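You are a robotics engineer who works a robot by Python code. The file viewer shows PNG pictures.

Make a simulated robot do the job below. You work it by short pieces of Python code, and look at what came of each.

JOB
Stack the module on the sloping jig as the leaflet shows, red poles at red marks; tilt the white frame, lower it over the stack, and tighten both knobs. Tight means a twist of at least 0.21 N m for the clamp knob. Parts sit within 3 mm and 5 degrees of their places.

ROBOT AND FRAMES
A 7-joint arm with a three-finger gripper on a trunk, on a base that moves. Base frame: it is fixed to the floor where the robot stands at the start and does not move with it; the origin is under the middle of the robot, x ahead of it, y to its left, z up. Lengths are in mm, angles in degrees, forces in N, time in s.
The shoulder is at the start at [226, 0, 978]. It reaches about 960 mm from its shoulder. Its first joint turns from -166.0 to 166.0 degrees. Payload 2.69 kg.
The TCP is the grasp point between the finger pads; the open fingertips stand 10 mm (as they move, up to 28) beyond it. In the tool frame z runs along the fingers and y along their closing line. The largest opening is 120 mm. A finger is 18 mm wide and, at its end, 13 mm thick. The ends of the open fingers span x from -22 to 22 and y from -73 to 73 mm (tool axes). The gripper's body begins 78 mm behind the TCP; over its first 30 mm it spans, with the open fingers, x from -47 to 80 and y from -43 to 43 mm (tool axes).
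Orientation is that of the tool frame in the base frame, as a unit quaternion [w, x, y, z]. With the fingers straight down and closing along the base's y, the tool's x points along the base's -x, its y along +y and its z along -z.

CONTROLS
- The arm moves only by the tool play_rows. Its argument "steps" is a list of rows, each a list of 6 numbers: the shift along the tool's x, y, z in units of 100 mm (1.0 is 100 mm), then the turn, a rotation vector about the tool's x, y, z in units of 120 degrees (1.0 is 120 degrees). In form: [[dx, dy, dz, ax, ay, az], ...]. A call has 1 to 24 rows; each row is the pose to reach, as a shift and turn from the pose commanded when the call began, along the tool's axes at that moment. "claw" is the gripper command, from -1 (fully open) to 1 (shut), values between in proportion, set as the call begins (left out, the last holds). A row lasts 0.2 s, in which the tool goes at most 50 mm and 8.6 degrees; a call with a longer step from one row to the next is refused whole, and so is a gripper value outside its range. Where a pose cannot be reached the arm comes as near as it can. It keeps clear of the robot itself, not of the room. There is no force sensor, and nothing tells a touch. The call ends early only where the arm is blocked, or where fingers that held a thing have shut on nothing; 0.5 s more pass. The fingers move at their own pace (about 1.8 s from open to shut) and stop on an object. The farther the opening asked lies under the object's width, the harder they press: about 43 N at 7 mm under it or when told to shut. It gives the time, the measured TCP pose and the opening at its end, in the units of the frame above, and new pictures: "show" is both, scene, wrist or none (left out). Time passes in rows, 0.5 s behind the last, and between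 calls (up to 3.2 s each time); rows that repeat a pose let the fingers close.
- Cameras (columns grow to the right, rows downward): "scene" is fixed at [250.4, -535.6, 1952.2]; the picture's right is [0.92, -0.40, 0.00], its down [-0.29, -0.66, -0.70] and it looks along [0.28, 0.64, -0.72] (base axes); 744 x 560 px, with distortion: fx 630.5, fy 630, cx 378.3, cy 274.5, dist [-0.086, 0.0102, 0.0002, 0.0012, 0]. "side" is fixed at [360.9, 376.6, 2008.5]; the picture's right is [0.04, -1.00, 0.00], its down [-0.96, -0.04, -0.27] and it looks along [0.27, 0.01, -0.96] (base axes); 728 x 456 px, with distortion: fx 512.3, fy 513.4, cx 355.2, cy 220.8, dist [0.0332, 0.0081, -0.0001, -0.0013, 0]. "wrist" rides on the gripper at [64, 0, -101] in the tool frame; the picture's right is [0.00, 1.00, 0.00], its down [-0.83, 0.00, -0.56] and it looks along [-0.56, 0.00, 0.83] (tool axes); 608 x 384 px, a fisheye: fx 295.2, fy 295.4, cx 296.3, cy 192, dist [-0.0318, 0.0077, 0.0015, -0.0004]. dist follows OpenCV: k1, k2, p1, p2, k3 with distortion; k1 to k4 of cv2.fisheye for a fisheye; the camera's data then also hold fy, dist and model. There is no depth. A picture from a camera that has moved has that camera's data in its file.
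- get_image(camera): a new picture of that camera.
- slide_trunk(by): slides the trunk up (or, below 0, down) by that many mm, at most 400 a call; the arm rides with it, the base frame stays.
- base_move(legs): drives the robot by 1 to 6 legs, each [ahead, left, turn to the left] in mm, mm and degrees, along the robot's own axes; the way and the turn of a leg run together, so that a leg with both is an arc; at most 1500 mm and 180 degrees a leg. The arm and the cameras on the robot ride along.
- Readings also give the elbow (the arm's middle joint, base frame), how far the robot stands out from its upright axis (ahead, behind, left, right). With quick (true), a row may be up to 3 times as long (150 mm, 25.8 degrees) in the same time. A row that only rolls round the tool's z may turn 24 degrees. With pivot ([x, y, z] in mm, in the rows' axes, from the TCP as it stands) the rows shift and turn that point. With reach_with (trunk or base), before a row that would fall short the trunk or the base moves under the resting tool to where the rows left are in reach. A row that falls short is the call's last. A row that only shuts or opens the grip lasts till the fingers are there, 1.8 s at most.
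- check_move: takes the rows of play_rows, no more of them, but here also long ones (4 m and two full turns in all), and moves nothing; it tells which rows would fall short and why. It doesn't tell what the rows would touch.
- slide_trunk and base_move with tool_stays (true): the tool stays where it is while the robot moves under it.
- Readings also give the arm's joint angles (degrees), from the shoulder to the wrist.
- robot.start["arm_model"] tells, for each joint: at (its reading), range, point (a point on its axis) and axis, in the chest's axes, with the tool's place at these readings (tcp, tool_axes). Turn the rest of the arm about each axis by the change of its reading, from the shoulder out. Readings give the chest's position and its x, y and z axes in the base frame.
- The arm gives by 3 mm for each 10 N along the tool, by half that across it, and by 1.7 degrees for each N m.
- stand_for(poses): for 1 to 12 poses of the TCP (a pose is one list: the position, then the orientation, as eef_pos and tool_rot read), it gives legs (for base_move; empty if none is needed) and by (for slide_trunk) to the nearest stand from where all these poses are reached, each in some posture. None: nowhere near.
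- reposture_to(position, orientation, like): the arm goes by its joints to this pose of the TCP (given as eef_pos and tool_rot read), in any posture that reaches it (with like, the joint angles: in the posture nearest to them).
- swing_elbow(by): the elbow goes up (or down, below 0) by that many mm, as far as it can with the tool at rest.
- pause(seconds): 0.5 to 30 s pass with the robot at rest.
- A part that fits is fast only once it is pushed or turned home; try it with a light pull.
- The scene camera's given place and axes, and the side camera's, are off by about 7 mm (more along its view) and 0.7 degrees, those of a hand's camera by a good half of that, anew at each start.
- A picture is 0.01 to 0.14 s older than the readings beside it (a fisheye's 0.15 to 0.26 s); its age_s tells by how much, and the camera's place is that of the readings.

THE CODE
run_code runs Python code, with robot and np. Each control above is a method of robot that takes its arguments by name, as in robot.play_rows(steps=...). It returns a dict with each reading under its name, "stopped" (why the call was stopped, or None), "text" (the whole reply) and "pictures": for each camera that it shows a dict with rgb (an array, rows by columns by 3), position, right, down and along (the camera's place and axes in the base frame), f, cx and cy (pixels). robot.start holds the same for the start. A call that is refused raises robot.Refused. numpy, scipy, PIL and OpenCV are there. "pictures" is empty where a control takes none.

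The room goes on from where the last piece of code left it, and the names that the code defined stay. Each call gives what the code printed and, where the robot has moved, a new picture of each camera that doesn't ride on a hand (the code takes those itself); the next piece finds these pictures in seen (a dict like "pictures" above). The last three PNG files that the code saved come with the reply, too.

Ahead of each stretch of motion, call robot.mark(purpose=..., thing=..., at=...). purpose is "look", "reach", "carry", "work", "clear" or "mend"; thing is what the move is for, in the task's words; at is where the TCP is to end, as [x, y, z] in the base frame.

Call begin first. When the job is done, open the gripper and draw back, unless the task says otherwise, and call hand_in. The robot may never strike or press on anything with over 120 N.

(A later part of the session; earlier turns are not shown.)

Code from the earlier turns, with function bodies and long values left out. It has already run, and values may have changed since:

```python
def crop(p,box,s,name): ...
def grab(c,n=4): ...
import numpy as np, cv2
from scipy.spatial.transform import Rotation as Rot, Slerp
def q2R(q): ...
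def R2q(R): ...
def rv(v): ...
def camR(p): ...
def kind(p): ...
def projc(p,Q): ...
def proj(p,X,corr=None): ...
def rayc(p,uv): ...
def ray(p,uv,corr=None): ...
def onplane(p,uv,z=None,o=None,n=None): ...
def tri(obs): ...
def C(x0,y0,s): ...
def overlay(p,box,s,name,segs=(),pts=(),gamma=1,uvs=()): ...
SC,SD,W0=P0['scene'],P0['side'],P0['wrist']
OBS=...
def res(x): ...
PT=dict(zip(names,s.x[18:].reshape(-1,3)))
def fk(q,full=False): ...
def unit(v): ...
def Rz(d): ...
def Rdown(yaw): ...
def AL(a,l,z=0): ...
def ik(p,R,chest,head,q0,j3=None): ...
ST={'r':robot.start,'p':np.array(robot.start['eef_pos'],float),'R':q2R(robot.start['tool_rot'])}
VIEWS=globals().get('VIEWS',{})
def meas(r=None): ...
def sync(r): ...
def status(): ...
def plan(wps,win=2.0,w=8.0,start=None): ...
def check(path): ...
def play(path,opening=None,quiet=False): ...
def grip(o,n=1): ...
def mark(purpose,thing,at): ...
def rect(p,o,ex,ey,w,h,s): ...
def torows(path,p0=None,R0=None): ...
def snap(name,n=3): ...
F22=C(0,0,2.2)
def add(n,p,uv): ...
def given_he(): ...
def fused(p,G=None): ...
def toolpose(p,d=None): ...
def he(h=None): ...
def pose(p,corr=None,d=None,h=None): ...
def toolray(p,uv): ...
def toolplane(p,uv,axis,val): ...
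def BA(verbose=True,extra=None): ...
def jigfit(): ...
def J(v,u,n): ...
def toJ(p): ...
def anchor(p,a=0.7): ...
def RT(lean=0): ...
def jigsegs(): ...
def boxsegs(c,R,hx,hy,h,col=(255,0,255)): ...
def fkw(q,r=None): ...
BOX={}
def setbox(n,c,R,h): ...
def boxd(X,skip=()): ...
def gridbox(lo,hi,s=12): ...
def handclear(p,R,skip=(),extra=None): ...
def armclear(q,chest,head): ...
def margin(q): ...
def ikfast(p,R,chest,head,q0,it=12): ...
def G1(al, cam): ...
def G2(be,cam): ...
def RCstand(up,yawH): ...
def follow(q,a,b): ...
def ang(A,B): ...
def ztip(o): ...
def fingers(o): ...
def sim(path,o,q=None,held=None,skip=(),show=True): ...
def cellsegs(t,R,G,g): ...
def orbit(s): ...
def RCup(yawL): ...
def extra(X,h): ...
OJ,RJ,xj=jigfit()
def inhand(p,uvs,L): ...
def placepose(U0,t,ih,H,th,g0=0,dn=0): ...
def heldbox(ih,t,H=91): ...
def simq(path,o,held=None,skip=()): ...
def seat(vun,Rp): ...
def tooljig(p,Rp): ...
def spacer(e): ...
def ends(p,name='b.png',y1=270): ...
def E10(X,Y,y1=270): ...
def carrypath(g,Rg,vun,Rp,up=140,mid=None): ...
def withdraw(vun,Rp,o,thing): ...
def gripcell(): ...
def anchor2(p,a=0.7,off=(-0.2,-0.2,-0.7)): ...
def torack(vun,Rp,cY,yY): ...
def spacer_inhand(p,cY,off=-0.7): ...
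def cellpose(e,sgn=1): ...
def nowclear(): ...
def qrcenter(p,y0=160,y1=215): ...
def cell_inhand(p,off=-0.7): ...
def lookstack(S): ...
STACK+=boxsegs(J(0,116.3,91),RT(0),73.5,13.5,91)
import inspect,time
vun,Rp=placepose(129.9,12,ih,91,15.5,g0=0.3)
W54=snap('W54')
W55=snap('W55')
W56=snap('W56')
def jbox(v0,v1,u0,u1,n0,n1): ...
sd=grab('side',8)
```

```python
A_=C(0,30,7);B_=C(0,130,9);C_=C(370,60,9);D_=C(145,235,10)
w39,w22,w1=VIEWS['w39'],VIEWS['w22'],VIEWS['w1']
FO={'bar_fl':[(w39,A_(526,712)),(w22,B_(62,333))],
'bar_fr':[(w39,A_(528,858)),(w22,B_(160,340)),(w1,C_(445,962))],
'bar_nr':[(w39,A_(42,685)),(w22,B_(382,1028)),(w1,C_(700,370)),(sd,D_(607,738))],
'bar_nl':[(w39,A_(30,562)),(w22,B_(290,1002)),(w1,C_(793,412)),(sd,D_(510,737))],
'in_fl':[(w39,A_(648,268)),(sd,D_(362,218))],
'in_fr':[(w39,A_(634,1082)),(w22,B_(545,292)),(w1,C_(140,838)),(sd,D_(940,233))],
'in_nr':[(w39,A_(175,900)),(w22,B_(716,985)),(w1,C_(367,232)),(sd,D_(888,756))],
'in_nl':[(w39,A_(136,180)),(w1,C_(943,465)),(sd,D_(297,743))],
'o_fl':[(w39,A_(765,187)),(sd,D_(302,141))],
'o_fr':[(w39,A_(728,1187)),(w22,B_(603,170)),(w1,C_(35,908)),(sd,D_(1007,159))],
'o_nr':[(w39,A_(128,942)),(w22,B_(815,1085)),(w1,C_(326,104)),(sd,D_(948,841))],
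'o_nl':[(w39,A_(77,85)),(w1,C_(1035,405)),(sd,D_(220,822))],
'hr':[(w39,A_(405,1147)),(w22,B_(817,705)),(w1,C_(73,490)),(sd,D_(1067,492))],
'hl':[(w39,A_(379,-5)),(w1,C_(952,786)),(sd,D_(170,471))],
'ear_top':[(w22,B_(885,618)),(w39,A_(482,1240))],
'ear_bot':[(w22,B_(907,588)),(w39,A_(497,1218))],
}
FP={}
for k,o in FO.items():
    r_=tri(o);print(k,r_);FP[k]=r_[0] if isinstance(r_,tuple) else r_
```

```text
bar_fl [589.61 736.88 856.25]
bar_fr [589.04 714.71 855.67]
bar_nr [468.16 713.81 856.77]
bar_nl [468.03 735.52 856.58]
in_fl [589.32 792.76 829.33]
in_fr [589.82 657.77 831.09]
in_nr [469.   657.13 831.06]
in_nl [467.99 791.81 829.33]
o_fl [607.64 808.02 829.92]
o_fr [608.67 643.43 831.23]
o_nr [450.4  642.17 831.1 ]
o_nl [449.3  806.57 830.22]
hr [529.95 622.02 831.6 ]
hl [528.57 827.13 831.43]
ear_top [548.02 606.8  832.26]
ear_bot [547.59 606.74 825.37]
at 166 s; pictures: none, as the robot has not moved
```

```python
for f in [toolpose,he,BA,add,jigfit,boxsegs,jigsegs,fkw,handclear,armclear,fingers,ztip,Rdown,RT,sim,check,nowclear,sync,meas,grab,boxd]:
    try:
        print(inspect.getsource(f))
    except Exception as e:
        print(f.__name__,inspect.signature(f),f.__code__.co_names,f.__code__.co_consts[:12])
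print(he())
print({k:toJ(v).round(1) for k,v in PT.items() if 'post' in k.lower() or 'stud' in k.lower() or 'tip' in k.lower()})
print(list(PT))
print(W56.keys()); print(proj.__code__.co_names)
crop(W56,(70,0,300,260),5,'a.png');crop(W55,(30,0,280,320),4,'b.png');crop(W54,(60,0,280,290),4.5,'c.png')
```

```text
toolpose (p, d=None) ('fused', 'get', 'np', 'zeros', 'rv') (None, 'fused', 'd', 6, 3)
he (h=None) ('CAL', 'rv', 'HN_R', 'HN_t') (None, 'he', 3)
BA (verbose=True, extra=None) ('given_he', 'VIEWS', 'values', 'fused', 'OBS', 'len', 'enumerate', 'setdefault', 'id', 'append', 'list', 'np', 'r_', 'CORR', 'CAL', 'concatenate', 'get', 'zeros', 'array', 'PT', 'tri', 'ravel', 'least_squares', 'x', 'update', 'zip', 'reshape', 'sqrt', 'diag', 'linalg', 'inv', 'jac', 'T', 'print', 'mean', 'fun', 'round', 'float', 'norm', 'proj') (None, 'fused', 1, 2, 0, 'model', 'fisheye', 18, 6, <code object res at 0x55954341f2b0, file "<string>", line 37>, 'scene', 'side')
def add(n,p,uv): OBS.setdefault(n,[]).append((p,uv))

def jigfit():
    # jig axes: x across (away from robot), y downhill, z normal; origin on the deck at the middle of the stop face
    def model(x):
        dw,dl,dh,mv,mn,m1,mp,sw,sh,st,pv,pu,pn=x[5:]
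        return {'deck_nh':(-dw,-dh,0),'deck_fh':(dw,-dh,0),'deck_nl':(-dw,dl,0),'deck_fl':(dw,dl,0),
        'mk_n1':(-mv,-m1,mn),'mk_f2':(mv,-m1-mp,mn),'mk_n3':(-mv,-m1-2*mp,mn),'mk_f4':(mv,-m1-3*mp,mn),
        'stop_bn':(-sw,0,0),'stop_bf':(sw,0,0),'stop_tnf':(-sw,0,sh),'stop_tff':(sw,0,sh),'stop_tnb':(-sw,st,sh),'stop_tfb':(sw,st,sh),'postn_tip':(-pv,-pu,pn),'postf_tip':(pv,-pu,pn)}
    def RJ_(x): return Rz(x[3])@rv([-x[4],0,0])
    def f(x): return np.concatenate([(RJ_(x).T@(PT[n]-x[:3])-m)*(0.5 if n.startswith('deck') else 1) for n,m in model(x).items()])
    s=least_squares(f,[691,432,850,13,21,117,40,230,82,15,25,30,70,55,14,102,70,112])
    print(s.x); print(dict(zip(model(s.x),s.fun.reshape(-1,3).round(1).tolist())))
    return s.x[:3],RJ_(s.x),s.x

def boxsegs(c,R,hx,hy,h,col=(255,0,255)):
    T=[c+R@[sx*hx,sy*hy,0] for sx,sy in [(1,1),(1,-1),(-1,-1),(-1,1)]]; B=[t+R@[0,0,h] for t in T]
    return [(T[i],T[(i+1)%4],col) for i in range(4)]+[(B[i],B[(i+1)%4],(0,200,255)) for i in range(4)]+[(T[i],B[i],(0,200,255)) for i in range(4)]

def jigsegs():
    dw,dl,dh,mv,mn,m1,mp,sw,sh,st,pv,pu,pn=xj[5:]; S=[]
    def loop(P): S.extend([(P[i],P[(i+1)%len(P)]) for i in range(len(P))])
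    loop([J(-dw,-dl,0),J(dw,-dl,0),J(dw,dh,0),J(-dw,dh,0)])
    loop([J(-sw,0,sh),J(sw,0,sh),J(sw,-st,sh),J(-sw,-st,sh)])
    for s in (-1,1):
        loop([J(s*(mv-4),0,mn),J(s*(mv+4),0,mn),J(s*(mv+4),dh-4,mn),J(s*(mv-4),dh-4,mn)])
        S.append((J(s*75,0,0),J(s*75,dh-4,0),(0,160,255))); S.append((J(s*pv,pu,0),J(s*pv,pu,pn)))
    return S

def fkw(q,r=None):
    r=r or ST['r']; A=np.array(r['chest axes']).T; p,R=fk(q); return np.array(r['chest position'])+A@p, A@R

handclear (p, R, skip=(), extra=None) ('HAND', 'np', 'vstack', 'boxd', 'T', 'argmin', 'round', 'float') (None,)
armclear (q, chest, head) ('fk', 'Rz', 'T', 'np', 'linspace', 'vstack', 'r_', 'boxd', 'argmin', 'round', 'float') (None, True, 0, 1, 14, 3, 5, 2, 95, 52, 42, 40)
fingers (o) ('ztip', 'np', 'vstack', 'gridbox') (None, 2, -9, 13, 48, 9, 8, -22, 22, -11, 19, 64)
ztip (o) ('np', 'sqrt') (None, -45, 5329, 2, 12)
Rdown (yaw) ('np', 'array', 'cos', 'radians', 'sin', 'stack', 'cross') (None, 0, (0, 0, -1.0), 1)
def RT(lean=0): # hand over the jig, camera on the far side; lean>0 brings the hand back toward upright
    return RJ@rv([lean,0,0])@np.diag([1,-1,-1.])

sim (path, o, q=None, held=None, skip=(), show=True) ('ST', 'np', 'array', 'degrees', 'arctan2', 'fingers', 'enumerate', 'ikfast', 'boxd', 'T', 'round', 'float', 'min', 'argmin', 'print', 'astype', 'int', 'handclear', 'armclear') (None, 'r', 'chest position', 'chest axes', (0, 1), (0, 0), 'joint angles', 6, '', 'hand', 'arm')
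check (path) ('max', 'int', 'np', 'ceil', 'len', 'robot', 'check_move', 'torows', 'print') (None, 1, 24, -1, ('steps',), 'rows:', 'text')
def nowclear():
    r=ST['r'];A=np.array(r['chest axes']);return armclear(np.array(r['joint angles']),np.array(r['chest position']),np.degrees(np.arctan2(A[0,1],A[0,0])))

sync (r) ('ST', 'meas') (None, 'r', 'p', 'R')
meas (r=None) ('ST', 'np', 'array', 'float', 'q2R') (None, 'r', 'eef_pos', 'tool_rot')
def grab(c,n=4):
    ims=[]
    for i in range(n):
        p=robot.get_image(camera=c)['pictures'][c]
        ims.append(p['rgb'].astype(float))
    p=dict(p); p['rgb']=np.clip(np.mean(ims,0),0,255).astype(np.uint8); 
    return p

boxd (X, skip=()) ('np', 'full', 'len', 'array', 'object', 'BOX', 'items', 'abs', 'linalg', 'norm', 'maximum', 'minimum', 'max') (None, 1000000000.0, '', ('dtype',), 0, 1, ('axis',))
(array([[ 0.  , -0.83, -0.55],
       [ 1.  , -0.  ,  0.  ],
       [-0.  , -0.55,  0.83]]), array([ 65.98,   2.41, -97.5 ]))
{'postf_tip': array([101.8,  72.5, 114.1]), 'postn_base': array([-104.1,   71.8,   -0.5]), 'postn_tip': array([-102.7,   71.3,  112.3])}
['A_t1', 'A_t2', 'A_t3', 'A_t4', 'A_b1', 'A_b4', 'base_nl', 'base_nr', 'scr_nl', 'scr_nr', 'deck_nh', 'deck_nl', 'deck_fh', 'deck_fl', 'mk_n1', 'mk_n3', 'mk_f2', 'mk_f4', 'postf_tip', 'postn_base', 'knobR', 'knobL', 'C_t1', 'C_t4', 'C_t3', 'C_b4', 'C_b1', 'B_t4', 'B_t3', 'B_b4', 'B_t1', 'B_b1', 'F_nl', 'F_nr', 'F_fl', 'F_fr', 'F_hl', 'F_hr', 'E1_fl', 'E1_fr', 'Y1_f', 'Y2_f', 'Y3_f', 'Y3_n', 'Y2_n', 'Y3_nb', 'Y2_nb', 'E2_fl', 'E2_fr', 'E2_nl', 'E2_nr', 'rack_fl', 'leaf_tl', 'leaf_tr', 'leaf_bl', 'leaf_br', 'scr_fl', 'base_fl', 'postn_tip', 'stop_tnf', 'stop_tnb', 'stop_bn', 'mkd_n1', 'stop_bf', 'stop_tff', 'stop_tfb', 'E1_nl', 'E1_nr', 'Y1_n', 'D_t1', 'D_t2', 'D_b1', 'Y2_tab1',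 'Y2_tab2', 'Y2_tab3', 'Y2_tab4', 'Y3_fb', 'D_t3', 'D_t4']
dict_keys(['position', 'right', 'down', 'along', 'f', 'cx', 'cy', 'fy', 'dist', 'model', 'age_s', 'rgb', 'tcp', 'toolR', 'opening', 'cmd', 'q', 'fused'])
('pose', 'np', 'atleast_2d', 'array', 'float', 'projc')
at 166 s; pictures: a.png, b.png, c.png
```

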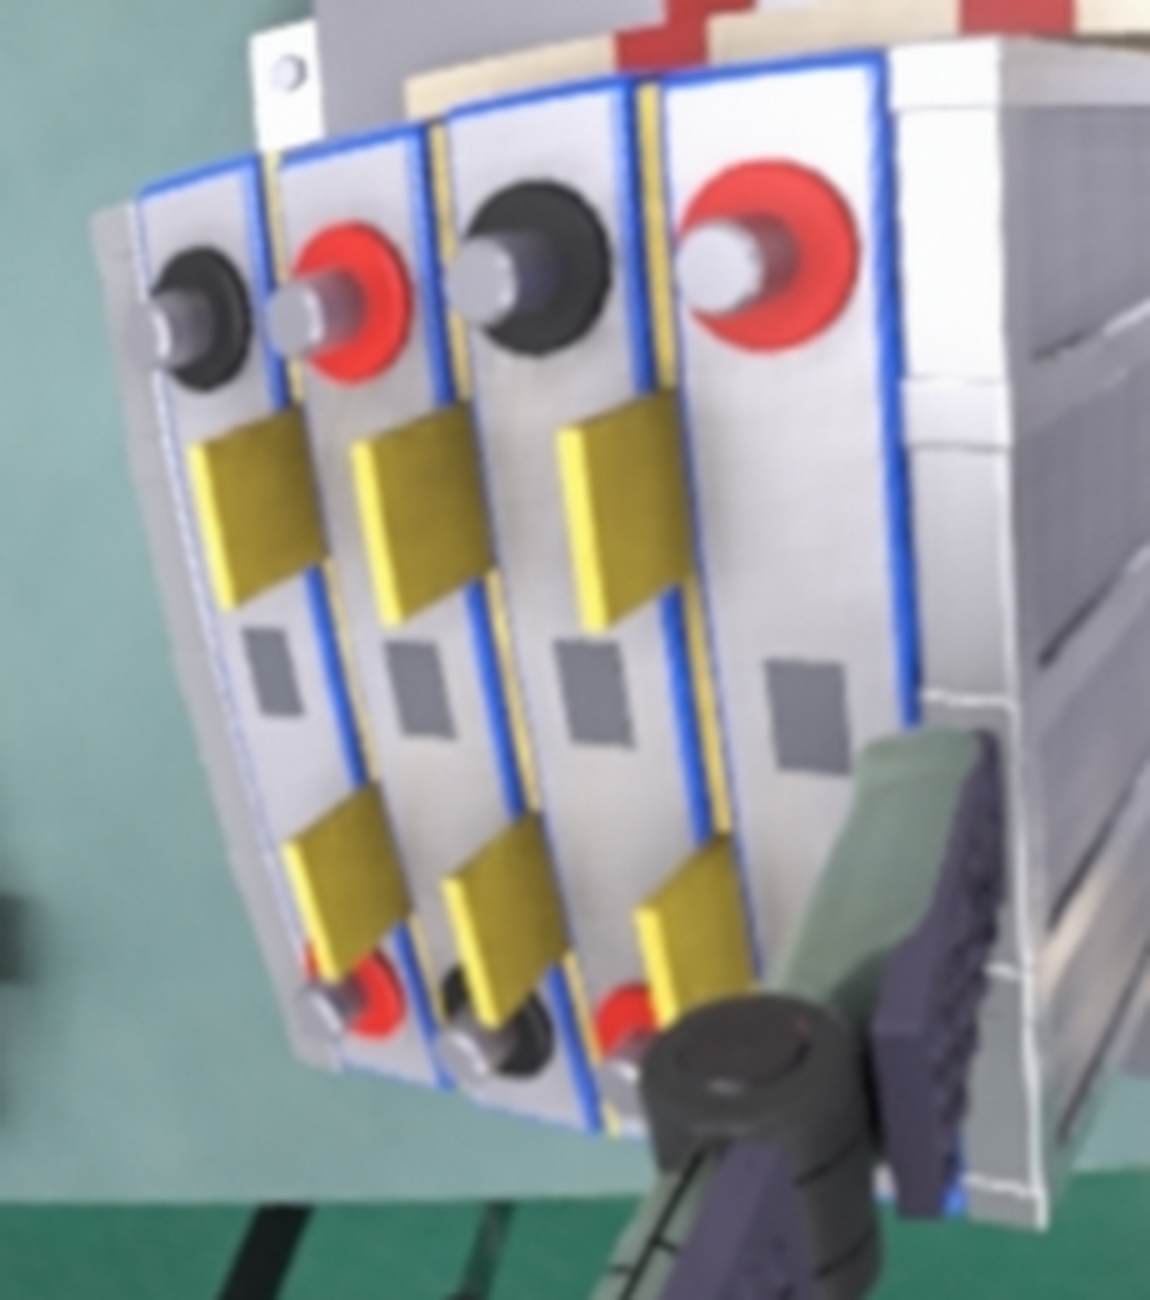

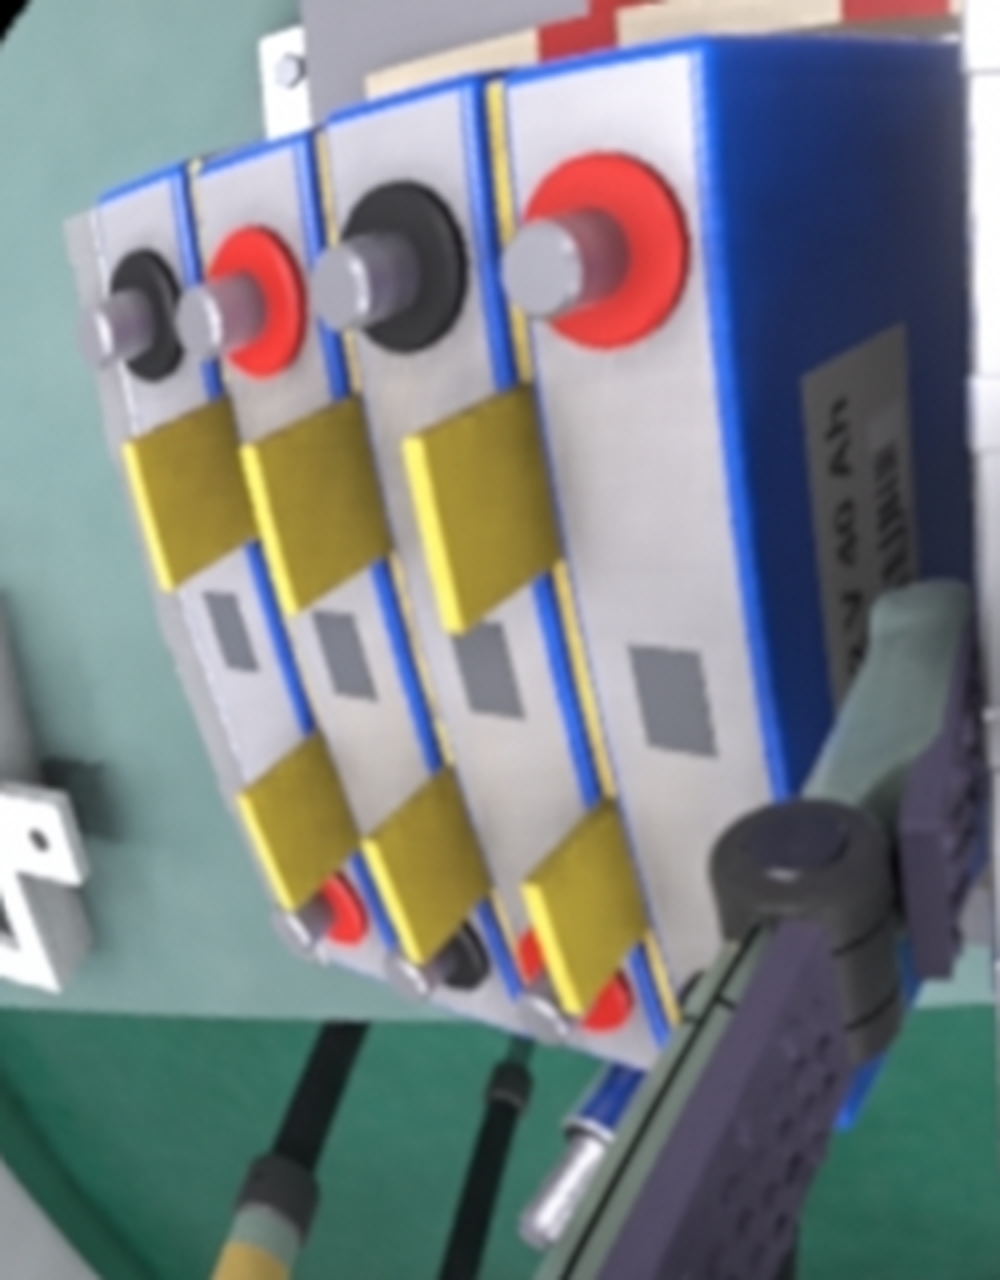

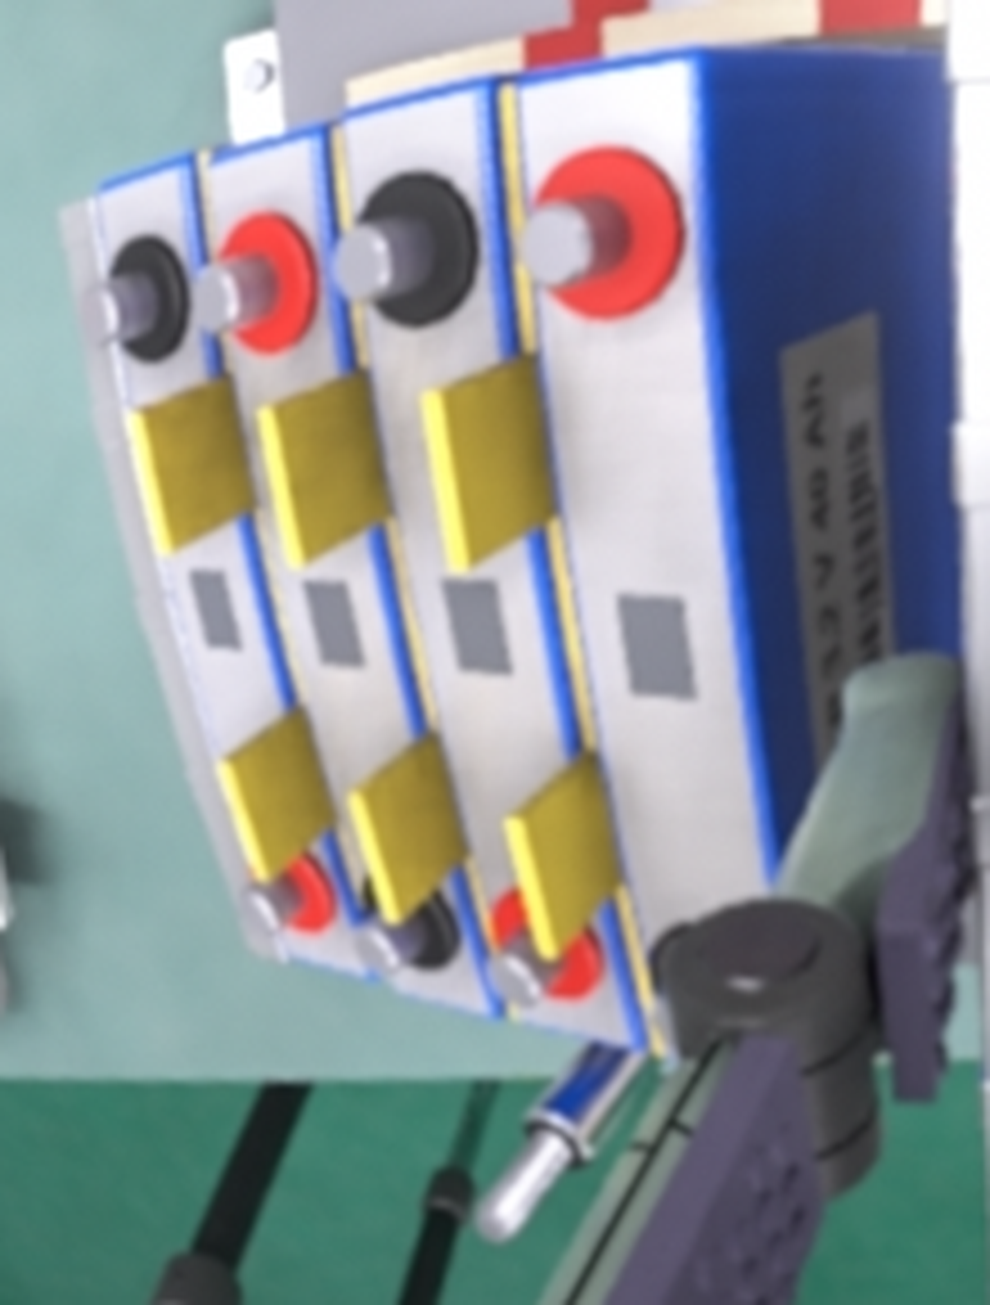

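```python
A_=C(70,0,5);B_=C(30,0,4);C_=C(60,0,4.5);D_=C(295,150,8)
def addm(p,T,d):
    for k,v in d.items():
        v=np.array(v,float); v=v.mean(0) if v.ndim==2 else v
        add(k,p,T(*v))
addm(W56,A_,{'v4':[(764,659),(845,663),(856,775),(779,770)],'v3':[(554,641),(620,641),(636,747),(571,742)],'v2':[(385,641),(438,641),(457,739),(403,735)],'v1':[(243,630),(285,629),(305,716),(264,714)],
't3a':(569,429),'t3b':(597,632),'t3c':(647,909),'t2a':(361,445),'t2b':(394,623),'t2c':(451,879),'t2d':(492,1025),'t1a':(196,447),'t1b':(229,609),'t1c':(290,846),'t1d':(328,980),
'pf4':(716,266),'pf3':(481,279),'pf2':(293,318),'pf1':(146,330),'scr_fl':(288,73)})
addm(W55,B_,{'v4':[(628,646),(700,650),(719,756),(647,747)],'v3':[(449,620),(503,622),(526,719),(471,711)],'v2':[(313,612),(354,615),(379,701),(337,695)],'v1':[(203,592),(235,595),(261,671),(229,667)],
't3a':(412,437),'t3b':(453,632),'t3c':(530,882),'t3d':(574,1013),'t2a':(248,446),'t2b':(291,613),'t2c':(368,842),'t2d':(416,961),'t1a':(128,442),'t1b':(170,589),'t1c':(243,797),'t1d':(286,908),
'pf4':(541,269),'pf3':(340,285),'pf2':(199,322),'pf1':(98,329),'scr_fl':(290,69),'postn_tip':(539,1230),'F_hr':(39,840)})
addm(W54,C_,{'v4':[(617,595),(683,597),(697,698),(633,693)],'v3':[(443,580),(497,580),(514,673),(460,669)],'v2':[(303,581),(346,582),(366,666),(321,663)],'v1':[(189,571),(223,571),(243,649),(208,646)],
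't3a':(431,391),'t3b':(461,570),'t3c':(513,818),'t3d':(549,957),'t2a':(266,409),'t2b':(298,567),'t2c':(355,793),'t2d':(394,924),'t1a':(135,412),'t1b':(167,554),'t1c':(224,762),'t1d':(261,881),
'pf4':(556,245),'pf3':(362,260),'pf2':(216,297),'pf1':(101,311),'scr_fl':(258,73),'postn_tip':(495,1222),'pn3':(520,976),'pn2':(380,948),'pn1':(260,908)})
addm(SD,D_,{'pf1':(241,264),'pf2':(342,237),'pf3':(441,200),'pf4':(540,172),'pn1':(310,632),'pn2':(414,607),'pn3':(517,574),'v1':(289,451),'v2':(390,426),'v3':(492,392),'v4':(596,363)})
t0=time.time();BA(False,extra);print(time.time()-t0)
for k in PT:
    if k[0] in 'vtp': print(k,toJ(PT[k]).round(1),[np.round(np.linalg.norm(np.ravel(proj(p,PT[k]))-uv),1) for p,uv in OBS[k]])
print(he())
o_,R_,x_=jigfit();print(toJ(o_),np.degrees(Rot.from_matrix(RJ.T@R_).as_rotvec()))
for uv in [(593,16),(546,20),(611,539),(194,93),(285,466)]:
    print(uv,toJ(onplane(W56,F22(*uv),o=J(0,0,91),n=RJ[:,2])))
```

```text
rms 0.7245096653096772
[[ 0.96 -6.74  4.78 -0.82  0.38 -0.04]
 [-0.24  0.02 -6.73  0.06  0.08  0.11]
 [ 1.58  2.36  3.67 -0.26  0.2  -0.02]
 [-0.33 -0.16  0.5  -0.01  0.03 -0.  ]
 [-0.14 -0.01  0.86  0.02 -0.04  0.03]
 [-0.45  0.71 -0.2   0.02 -0.02  0.14]
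 [ 0.78  0.74 -0.83  0.09  0.09  0.08]
 [-0.01 -0.62 -0.07  0.04 -0.05 -0.08]
 [-0.28 -1.04 -0.17  0.05 -0.07 -0.19]
 [-0.09 -0.05  0.34  0.01 -0.01  0.01]
 [ 0.29  0.34  2.12  0.03  0.08  0.  ]
 [ 0.25  0.64 -0.17  0.02  0.   -0.  ]
 [ 0.04 -0.31  0.38  0.04 -0.02 -0.03]
 [ 0.05 -0.78 -2.84 -0.14 -0.04 -0.05]
 [ 0.06  0.63  0.51  0.05 -0.05  0.02]
 [-0.21 -0.2  -0.55 -0.04  0.04  0.  ]]
he sd [0.29 0.11 0.7  0.04 0.05 0.04]
10.437835931777954
postf_tip [101.8  72.5 114.2] [np.float64(0.9), np.float64(0.7), np.float64(0.6), np.float64(0.5), np.float64(0.3)]
postn_base [-104.1   71.7   -0.5] [np.float64(0.1), np.float64(0.0)]
postn_tip [-102.9   71.5  112.4] [np.float64(0.3), np.float64(0.5), np.float64(0.9), np.float64(0.4), np.float64(0.4), np.float64(0.5), np.float64(0.2)]
v4 [ -0.6 116.2  91.7] [np.float64(0.3), np.float64(0.3), np.float64(0.1), np.float64(0.1)]
v3 [ 0.2 85.8 91.4] [np.float64(0.2), np.float64(0.2), np.float64(0.1), np.float64(0.2)]
v2 [-0.7 55.9 91.7] [np.float64(0.1), np.float64(0.3), np.float64(0.2), np.float64(0.2)]
v1 [ 0.8 25.7 91.7] [np.float64(0.1), np.float64(0.2), np.float64(0.1), np.float64(0.3)]
t3a [ 37.9 100.4 108.4] [np.float64(0.1), np.float64(0.2), np.float64(0.2)]
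t3b [ 16.  101.  109.3] [np.float64(0.3), np.float64(0.2), np.float64(0.3)]
t3c [-19.1 100.  108.1] [np.float64(0.4), np.float64(0.1), np.float64(0.4)]
t2a [ 37.6  69.7 108.1] [np.float64(0.0), np.float64(0.1), np.float64(0.1)]
t2b [ 15.9  70.5 108.8] [np.float64(0.1), np.float64(0.1), np.float64(0.2)]
t2c [-18.6  70.4 109. ] [np.float64(0.2), np.float64(0.1), np.float64(0.1)]
t2d [-42.3  68.6 107.7] [np.float64(0.5), np.float64(0.6), np.float64(0.3)]
t1a [ 39.4  39.  108.1] [np.float64(0.1), np.float64(0.0), np.float64(0.1)]
t1b [ 17.1  38.4 107.6] [np.float64(0.1), np.float64(0.2), np.float64(0.1)]
t1c [-17.8  38.8 108.1] [np.float64(0.1), np.float64(0.2), np.float64(0.3)]
t1d [-39.9  37.9 108.2] [np.float64(0.3), np.float64(0.4), np.float64(0.2)]
pf4 [ 52.5 115.2 101.1] [np.float64(0.6), np.float64(0.2), np.float64(0.3), np.float64(0.3)]
pf3 [ 54.   85.8 102.1] [np.float64(0.2), np.float64(0.2), np.float64(0.1), np.float64(0.3)]
pf2 [ 52.8  55.4 102.2] [np.float64(0.4), np.float64(0.2), np.float64(0.3), np.float64(0.5)]
pf1 [ 54.9  23.9 100.8] [np.float64(0.7), np.float64(0.2), np.float64(0.4), np.float64(0.7)]
t3d [-41.2 100.1 108.5] [np.float64(0.0), np.float64(0.0)]
pn3 [-53.3  86.  101.1] [np.float64(0.1), np.float64(0.2)]
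pn2 [-54.   55.8 101.8] [np.float64(0.0), np.float64(0.0)]
pn1 [-52.2  25.1 101.7] [np.float64(0.1), np.float64(0.2)]
(array([[ 0.  , -0.83, -0.55],
       [ 1.  , -0.  ,  0.  ],
       [-0.  , -0.55,  0.83]]), array([ 65.88,   2.36, -97.33]))
[690.74 432.18 847.8   13.07  21.03 117.29  40.07 229.77  82.11  17.14  26.73  30.25  71.52  58.31  13.99 102.32  72.05 113.25]
{'deck_nh': [-0.1, -0.6, -0.1], 'deck_fh': [0.2, 0.6, -0.5], 'deck_nl': [0.8, 0.7, -1.9], 'deck_fl': [0.5, -0.7, -0.5], 'mk_n1': [0.2, 0.0, -0.6], 'mk_f2': [0.5, 0.1, -0.1], 'mk_n3': [0.4, -0.3, 0.4], 'mk_f4': [0.0, 0.2, 0.2], 'stop_bn': [0.8, 0.7, -0.4], 'stop_bf': [-0.8, -0.4, 2.0], 'stop_tnf': [-1.4, -0.1, 0.9], 'stop_tff': [0.2, -0.2, -0.7], 'stop_tnb': [0.2, -0.1, 0.1], 'stop_tfb': [0.2, 0.1, -0.3], 'postn_tip': [-0.5, 0.5, -0.9], 'postf_tip': [-0.5, -0.5, 0.9]}
[-0.04 -0.08  0.09] [ 0.01 -0.    0.01]
(593, 16) [ 74.17 141.52  91.  ]
(546, 20) [ 74.01 130.43  91.  ]
(611, 539) [-74.3  140.61  91.  ]
(194, 93) [74.23  0.62 91.  ]
(285, 466) [-75.23  -0.68  91.  ]
at 166 s; pictures: none, as the robot has not moved
```

```python
cF=np.array([528.9,725.0,856.3]);yF=0.38
RF=Rdown(yF);gF=cF+[0,0,16]
vv=J(1,0,0)-J(0,0,0);uu=J(0,1,0)-J(0,0,0);nn=J(0,0,1)-J(0,0,0)
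RFj=np.stack([-uu,vv,-nn],1);print(np.linalg.det(RFj),RF,RFj)
p0=ST['p'].copy()
path1=plan([(p0+[-35,75,14],RT(17),40),(gF+[25,-55,125],RF,48),(gF+[0,0,45],RF,35)])
print(len(path1));print(simq(path1,44))
path2=plan([(gF,RF,20)],start=(gF+[0,0,45],RF))
path3=plan([(gF+[0,0,40],RF,25),(gF+[25,-25,165],Rdown(25),45),(J(0,20,215),RFj,45),(J(0,72,185),RFj,25)],start=(gF,RF))
heldF=np.vstack([gridbox([-79,-82,41],[79,82,73],10),gridbox([-18,-118,41],[18,118,48],10)])
print(len(path3));print(simq(path1+path2+path3,22,heldF,skip=('F',)))
```

```text
1.0000000000000462 [[ 1.    0.01  0.  ]
 [ 0.01 -1.    0.  ]
 [ 0.    0.   -1.  ]] [[-0.21  0.97  0.08]
 [ 0.91  0.23 -0.35]
 [-0.36  0.   -0.93]]
14
hand [12, 16, 27, 39, 47, 55, 74, 108, 124, 110, 88, 62, 44, 37] 
arm [136, 144, 157, 170, 178, 180, 180, 180, 174, 158, 136, 115, 99, 88] 
held [] 
q [ 51. 107. -70. 103. -69.  88.  13.] [ 96. 115. -58. 141. -51. 105. 106.]
14 rows: every row is in reach
(True, 12, 88, [])
20
hand [9, 16, 29, 41, 50, 58, 82, 118, 158, 162, 140, 114, 96, 89, 85, 74, 59, 48, 44, 50, 67, 97, 134, 172, 200, 207, 185, 164, 145, 127, 111, 99, 90, 84, 79, 70, 58, 50, 47] 
arm [136, 144, 157, 170, 178, 180, 180, 180, 174, 158, 136, 115, 99, 88, 80, 70, 60, 53, 50, 51, 57, 66, 74, 84, 91, 93, 96, 104, 117, 133, 150, 162, 172, 179, 180, 180, 180, 178, 175] 
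held [-29, -24, -19, -19, -12, -5, 4, 26, 65, 101, 95, 69, 51, 44, 40, 29, 14, 3, -1, 5, 22, 52, 89, 127, 132, 119, 99, 73, 55, 46, 43, 40, 37, 35, 30, 24, 13, 5, 2] 
q [ 49. 101. -77. 103. -73.  88. -56.] [ 96. 116. -53. 143. -51. 115. 109.]
39 rows: every row is in reach
(True, 9, 50, [-29, -24, -19, -19, -12, -5, 4, 26, 65, 101, 95, 69, 51, 44, 40, 29, 14, 3, -1, 5, 22, 52, 89, 127, 132, 119, 99, 73, 55, 46, 43, 40, 37, 35, 30, 24, 13, 5, 2])
at 166 s; pictures: scene, side
```

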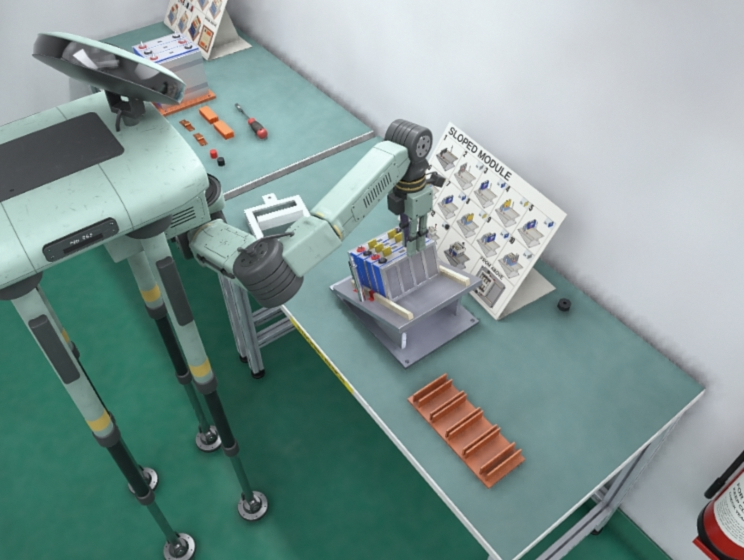

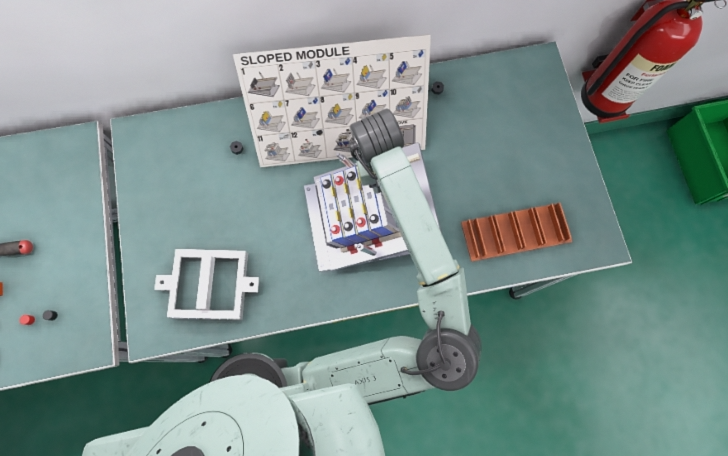

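```python
path1=plan([(p0+[-30,65,22],RT(17),40),(gF+[25,-55,130],RF,48),(gF+[0,0,40],RF,35)])
print(simq(path1,42))
mark('reach','white frame',gF)
play(path1,42)
W57=snap('w57');print(nowclear())
def framesegs(c,R,col=(255,0,255)):
    # c: centre of the bar's top, R: tool-like axes (z down, x along the bar)
    S=boxsegs(c,R,60.5,11,25.6,col)[:4]+boxsegs(c+R@[0,0,25.6],R,79,82.2,30,col)[:4]+boxsegs(c+R@[0,0,25.6],R,60.5,67.5,6,col)[:4]
    for s in (-1,1):
        P=[c+R@[4.5*np.cos(a),s*102.5+4.5*np.sin(a),25.3] for a in np.linspace(0,2*np.pi,9)]
        S+=[(P[i],P[i+1],col) for i in range(8)]
    return S
overlay(W57,(0,0,608,384),2.2,'a.png',framesegs(cF,RF))
```

```text
hand [13, 20, 33, 45, 53, 61, 81, 116, 127, 111, 86, 59, 39, 32] 
arm [138, 149, 164, 176, 180, 180, 180, 180, 173, 157, 134, 112, 97, 86] 
held [] 
q [ 50. 107. -71. 103. -69.  88.  13.] [ 96. 115. -57. 141. -50. 105. 106.]
14 rows: every row is in reach
(True, 13, 86, [])
t 169.3 stopped None pos [531.8 723.  912.1] open 41.4 | meas-cmd(tool) [2.89 2.02 0.2 ] [0.11 0.23 0.04]
   q [51.3, 107.7, -71.4, 141.2, -64.9, 87.4, 105.1] elbow [597.0, 366.7, 1150.9] base [92.3, 498.1, 13.3] chest [210.5, 526.6, 1028.0]
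(91, 'stack')
at 169 s; pictures: scene, side, a.png
```

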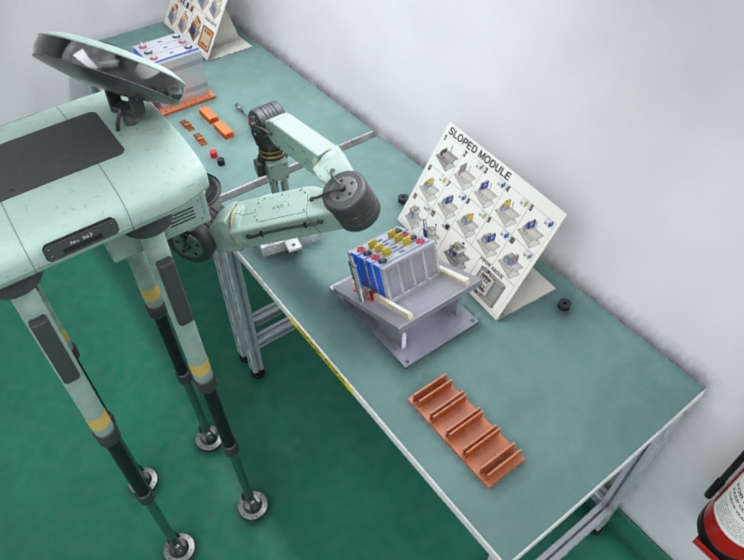

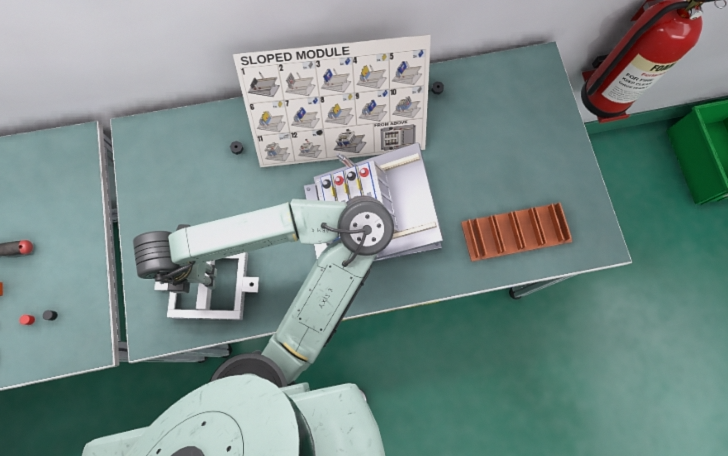

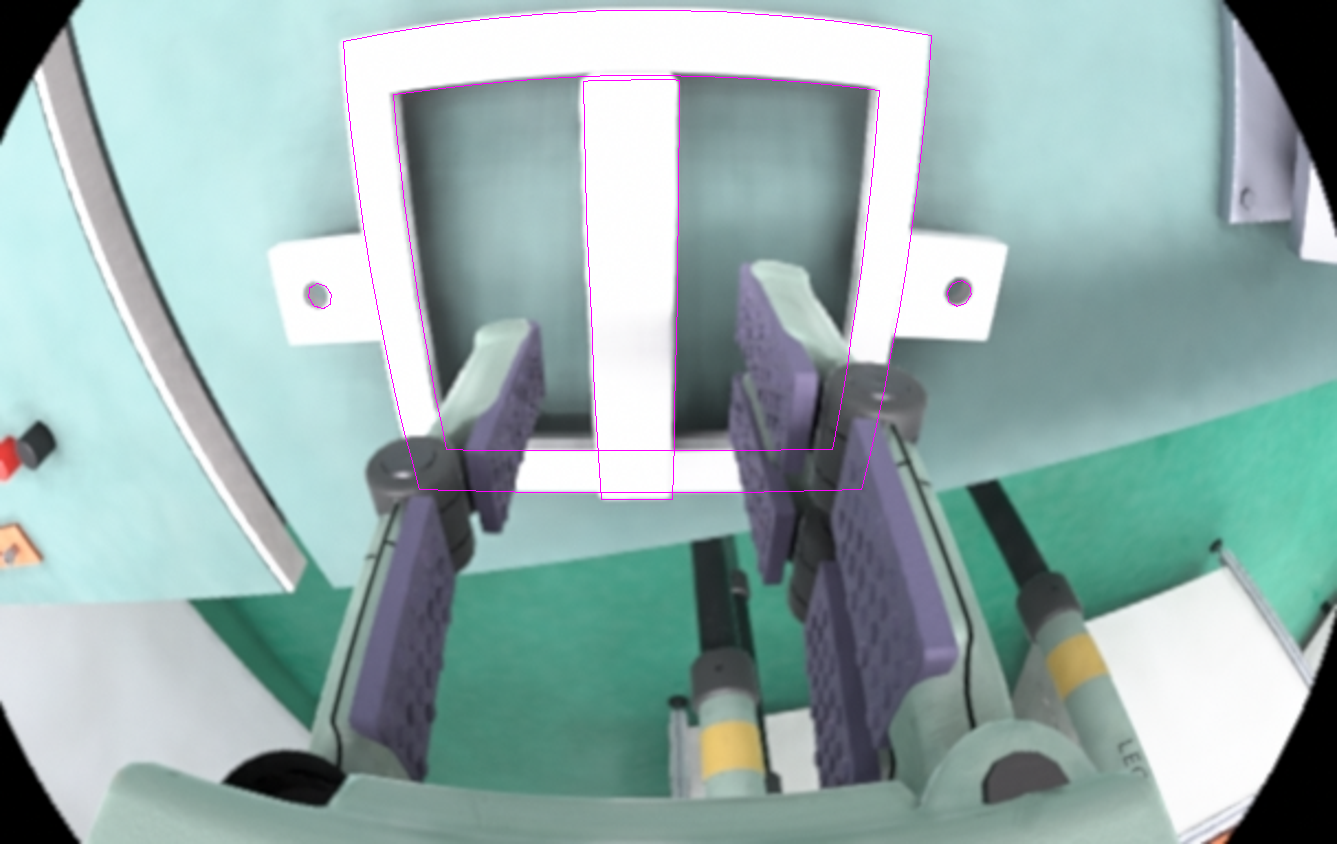

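```python
t,R=toolpose(W57);print(t,ST['p'])
Hh=onplane(W57,F22(317,295),z=831),onplane(W57,F22(959,291),z=831);print(Hh,(Hh[0]+Hh[1])/2)
print([onplane(W57,F22(*uv),z=830.7) for uv in [(343,40),(932,35)]],[onplane(W57,F22(*uv),z=856.3) for uv in [(601,499),(673,499)]])
gF[:2]=((Hh[0]+Hh[1])/2)[:2]
anchor2(W57,0.7,off=(0,0,-0.2))
play(plan([(gF+[0,0,8],RF,18),(gF,RF,8)],win=1.5))
W58=snap('w58');print(nowclear(),toolpose(W58)[0],gF)
overlay(W58,(0,0,608,384),2.2,'a.png',framesegs(cF,RF))
```

```text
[531.38 723.07 911.65] [528.9 725.  912.3]
(array([528.72, 828.55, 831.  ]), array([530.44, 622.85, 831.  ])) [529.58 725.7  831.  ]
[array([607.96, 807.72, 830.7 ]), array([608.74, 643.14, 830.7 ])] [array([468.41, 735.67, 856.3 ]), array([468.57, 713.54, 856.3 ])]
anchor [ 2.36 -2.07 -0.99]
t 170.8 stopped None pos [529.2 726.7 874.8] open 41.4 | meas-cmd(tool) [-0.37 -1.   -2.5 ] [0.11 0.23 0.04]
   q [49.7, 106.5, -78.2, 143.2, -71.0, 83.6, 107.1] elbow [606.0, 374.9, 1139.6] base [92.3, 498.1, 13.3] chest [210.6, 526.6, 1028.0]
(81, 'stack') [529.3  726.65 874.53] [529.58 725.7  872.3 ]
at 171 s; pictures: scene, side, a.png
```

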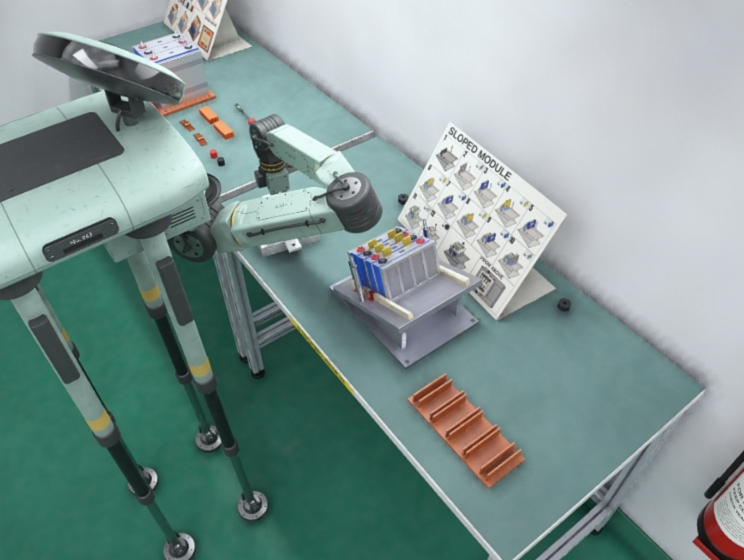

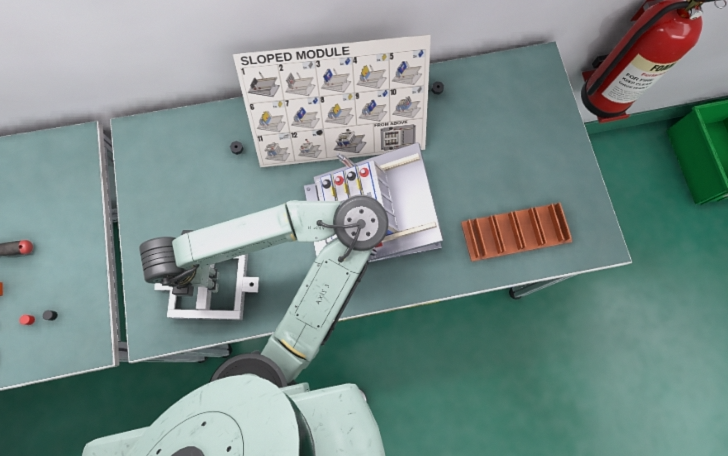

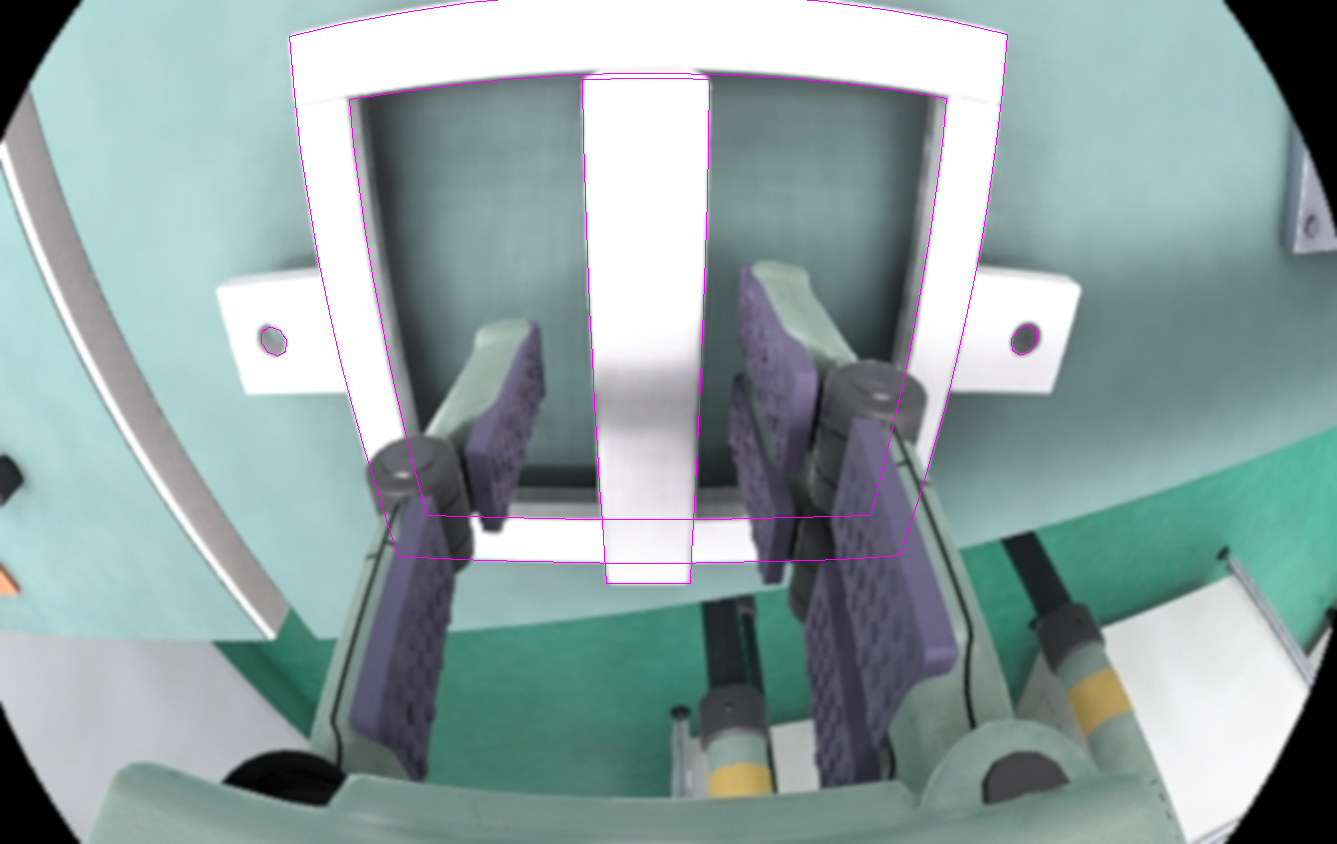

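```python
print(toolplane(W58,F22(539,324),0,9),toolplane(W58,F22(741,267),0,22),toolplane(W58,F22(539,324),1,-20.7),toolplane(W58,F22(741,267),1,20.7))
gF2=gF+[0,-1.2,-2.7]
play([(gF2,RF)],21)
grip(13)
W59=snap('w59');print(toolpose(W59)[0])
overlay(W59,(0,0,608,384),2.2,'a.png',framesegs(cF,RF))
```

```text
[  9.   -21.14  26.41] [22.   20.58 25.4 ] [ 10.06 -20.7   24.11] [21.71 20.7  26.2 ]
t 171.5 stopped None pos [529.9 727.7 871.9] open 22.3 | meas-cmd(tool) [ 0.34 -3.2  -2.3 ] [0.11 0.23 0.04]
   q [49.8, 106.3, -78.8, 143.5, -71.6, 83.4, 107.2] elbow [604.7, 374.1, 1137.3] base [92.3, 498.1, 13.3] chest [210.5, 526.5, 1028.0]
t 172.3 stopped None pos [529.9 727.7 871.9] open 22.3 | meas-cmd(tool) [ 0.34 -3.2  -2.3 ] [0.11 0.23 0.04]
   q [49.9, 106.3, -78.7, 143.5, -71.6, 83.4, 107.1] elbow [604.7, 374.1, 1137.3] base [92.3, 498.2, 13.3] chest [210.6, 526.6, 1028.0]
[530.3  726.61 871.37]
at 172 s; pictures: scene, side, a.png
```

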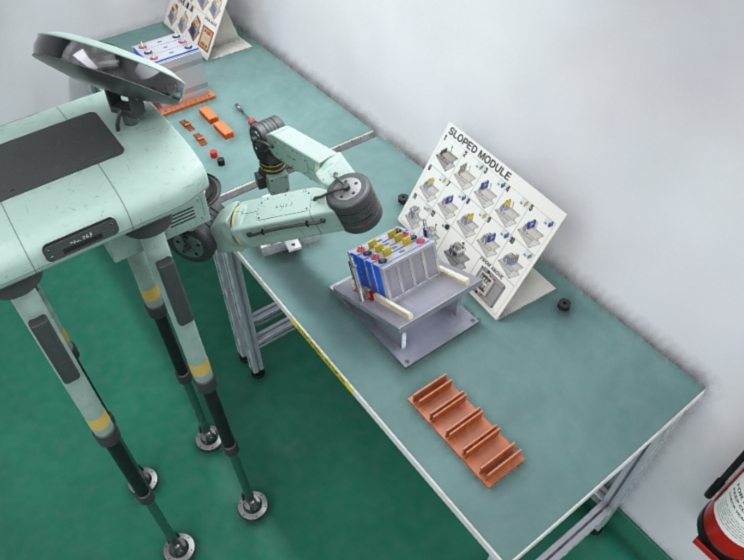

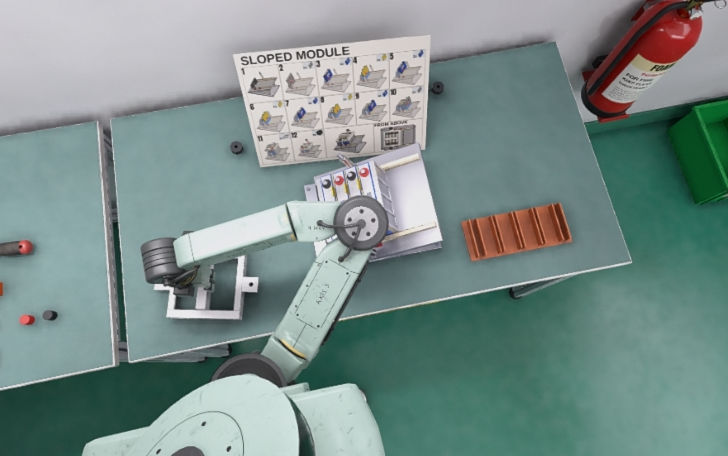

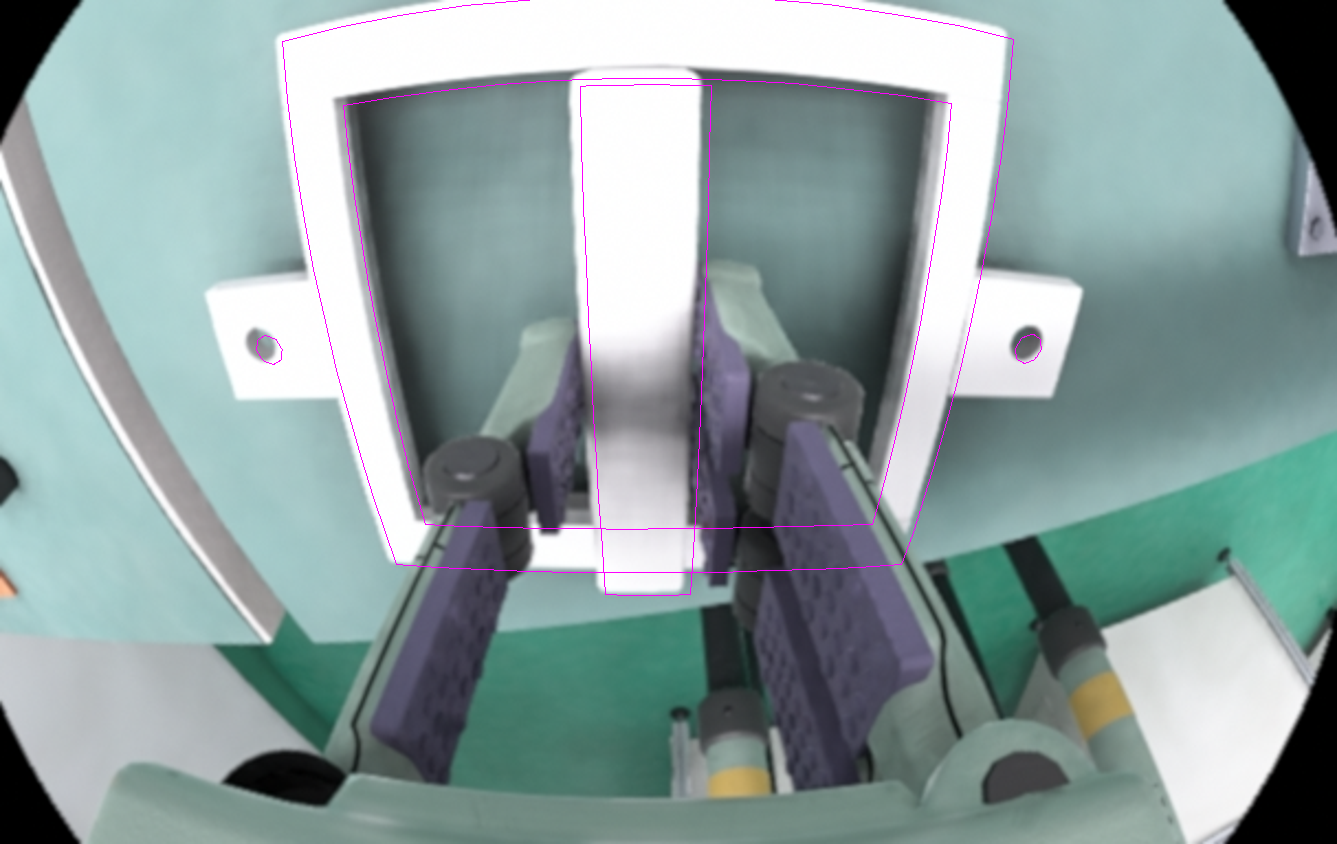

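```python
BOX.pop('F',None)
g=ST['p'].copy()
path3=plan([(g+[0,0,35],RF,22),(g+[25,-25,170],Rdown(25),42),(J(0,20,218),RFj,42),(J(-0.3,71.4,196),RFj,25),(J(-0.3,71.4,178),RFj,12)])
res=simq(path3,22,heldF);print(res[:3])
if res[0]:
    mark('carry','white frame',J(0,71.4,139))
    play(path3)
    W60=snap('w60');tooljig(W60,RFj);print(nowclear())
    LM=[k for k in PT if k[0] in 'vtp' and 'post' not in k]
    overlay(W60,(0,0,608,384),2.2,'a.png',[],[PT[k] for k in LM])
    overlay(grab('scene'),(320,180,460,320),8,'b.png');overlay(grab('side'),(280,135,420,285),7,'c.png')
```

```text
hand [47, 64, 93, 131, 171, 201, 208, 186, 165, 145, 127, 112, 100, 92, 86, 80, 72, 62, 52, 43, 40] 
arm [70, 69, 72, 78, 87, 95, 96, 98, 105, 119, 136, 153, 165, 174, 182, 188, 194, 191, 180, 171, 168] 
held [2, 19, 48, 86, 126, 132, 120, 99, 73, 56, 48, 45, 42, 40, 37, 32, 26, 17, 7, -2, -5] 
q [ 50. 104. -77. 117. -74.  86. -56.] [ 87. 116. -53. 143. -52. 115. 107.]
21 rows: would fall short: row 16, 17, 18, 19 (row 16: the arm would meet the robot's body; short by 15.0 mm and 4.0 degrees; another posture of the arm reaches the last pose; with reach_with the robot looks for a place from which the rows are in reach)
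(False, 40, 69)
at 172 s; pictures: scene, side
```

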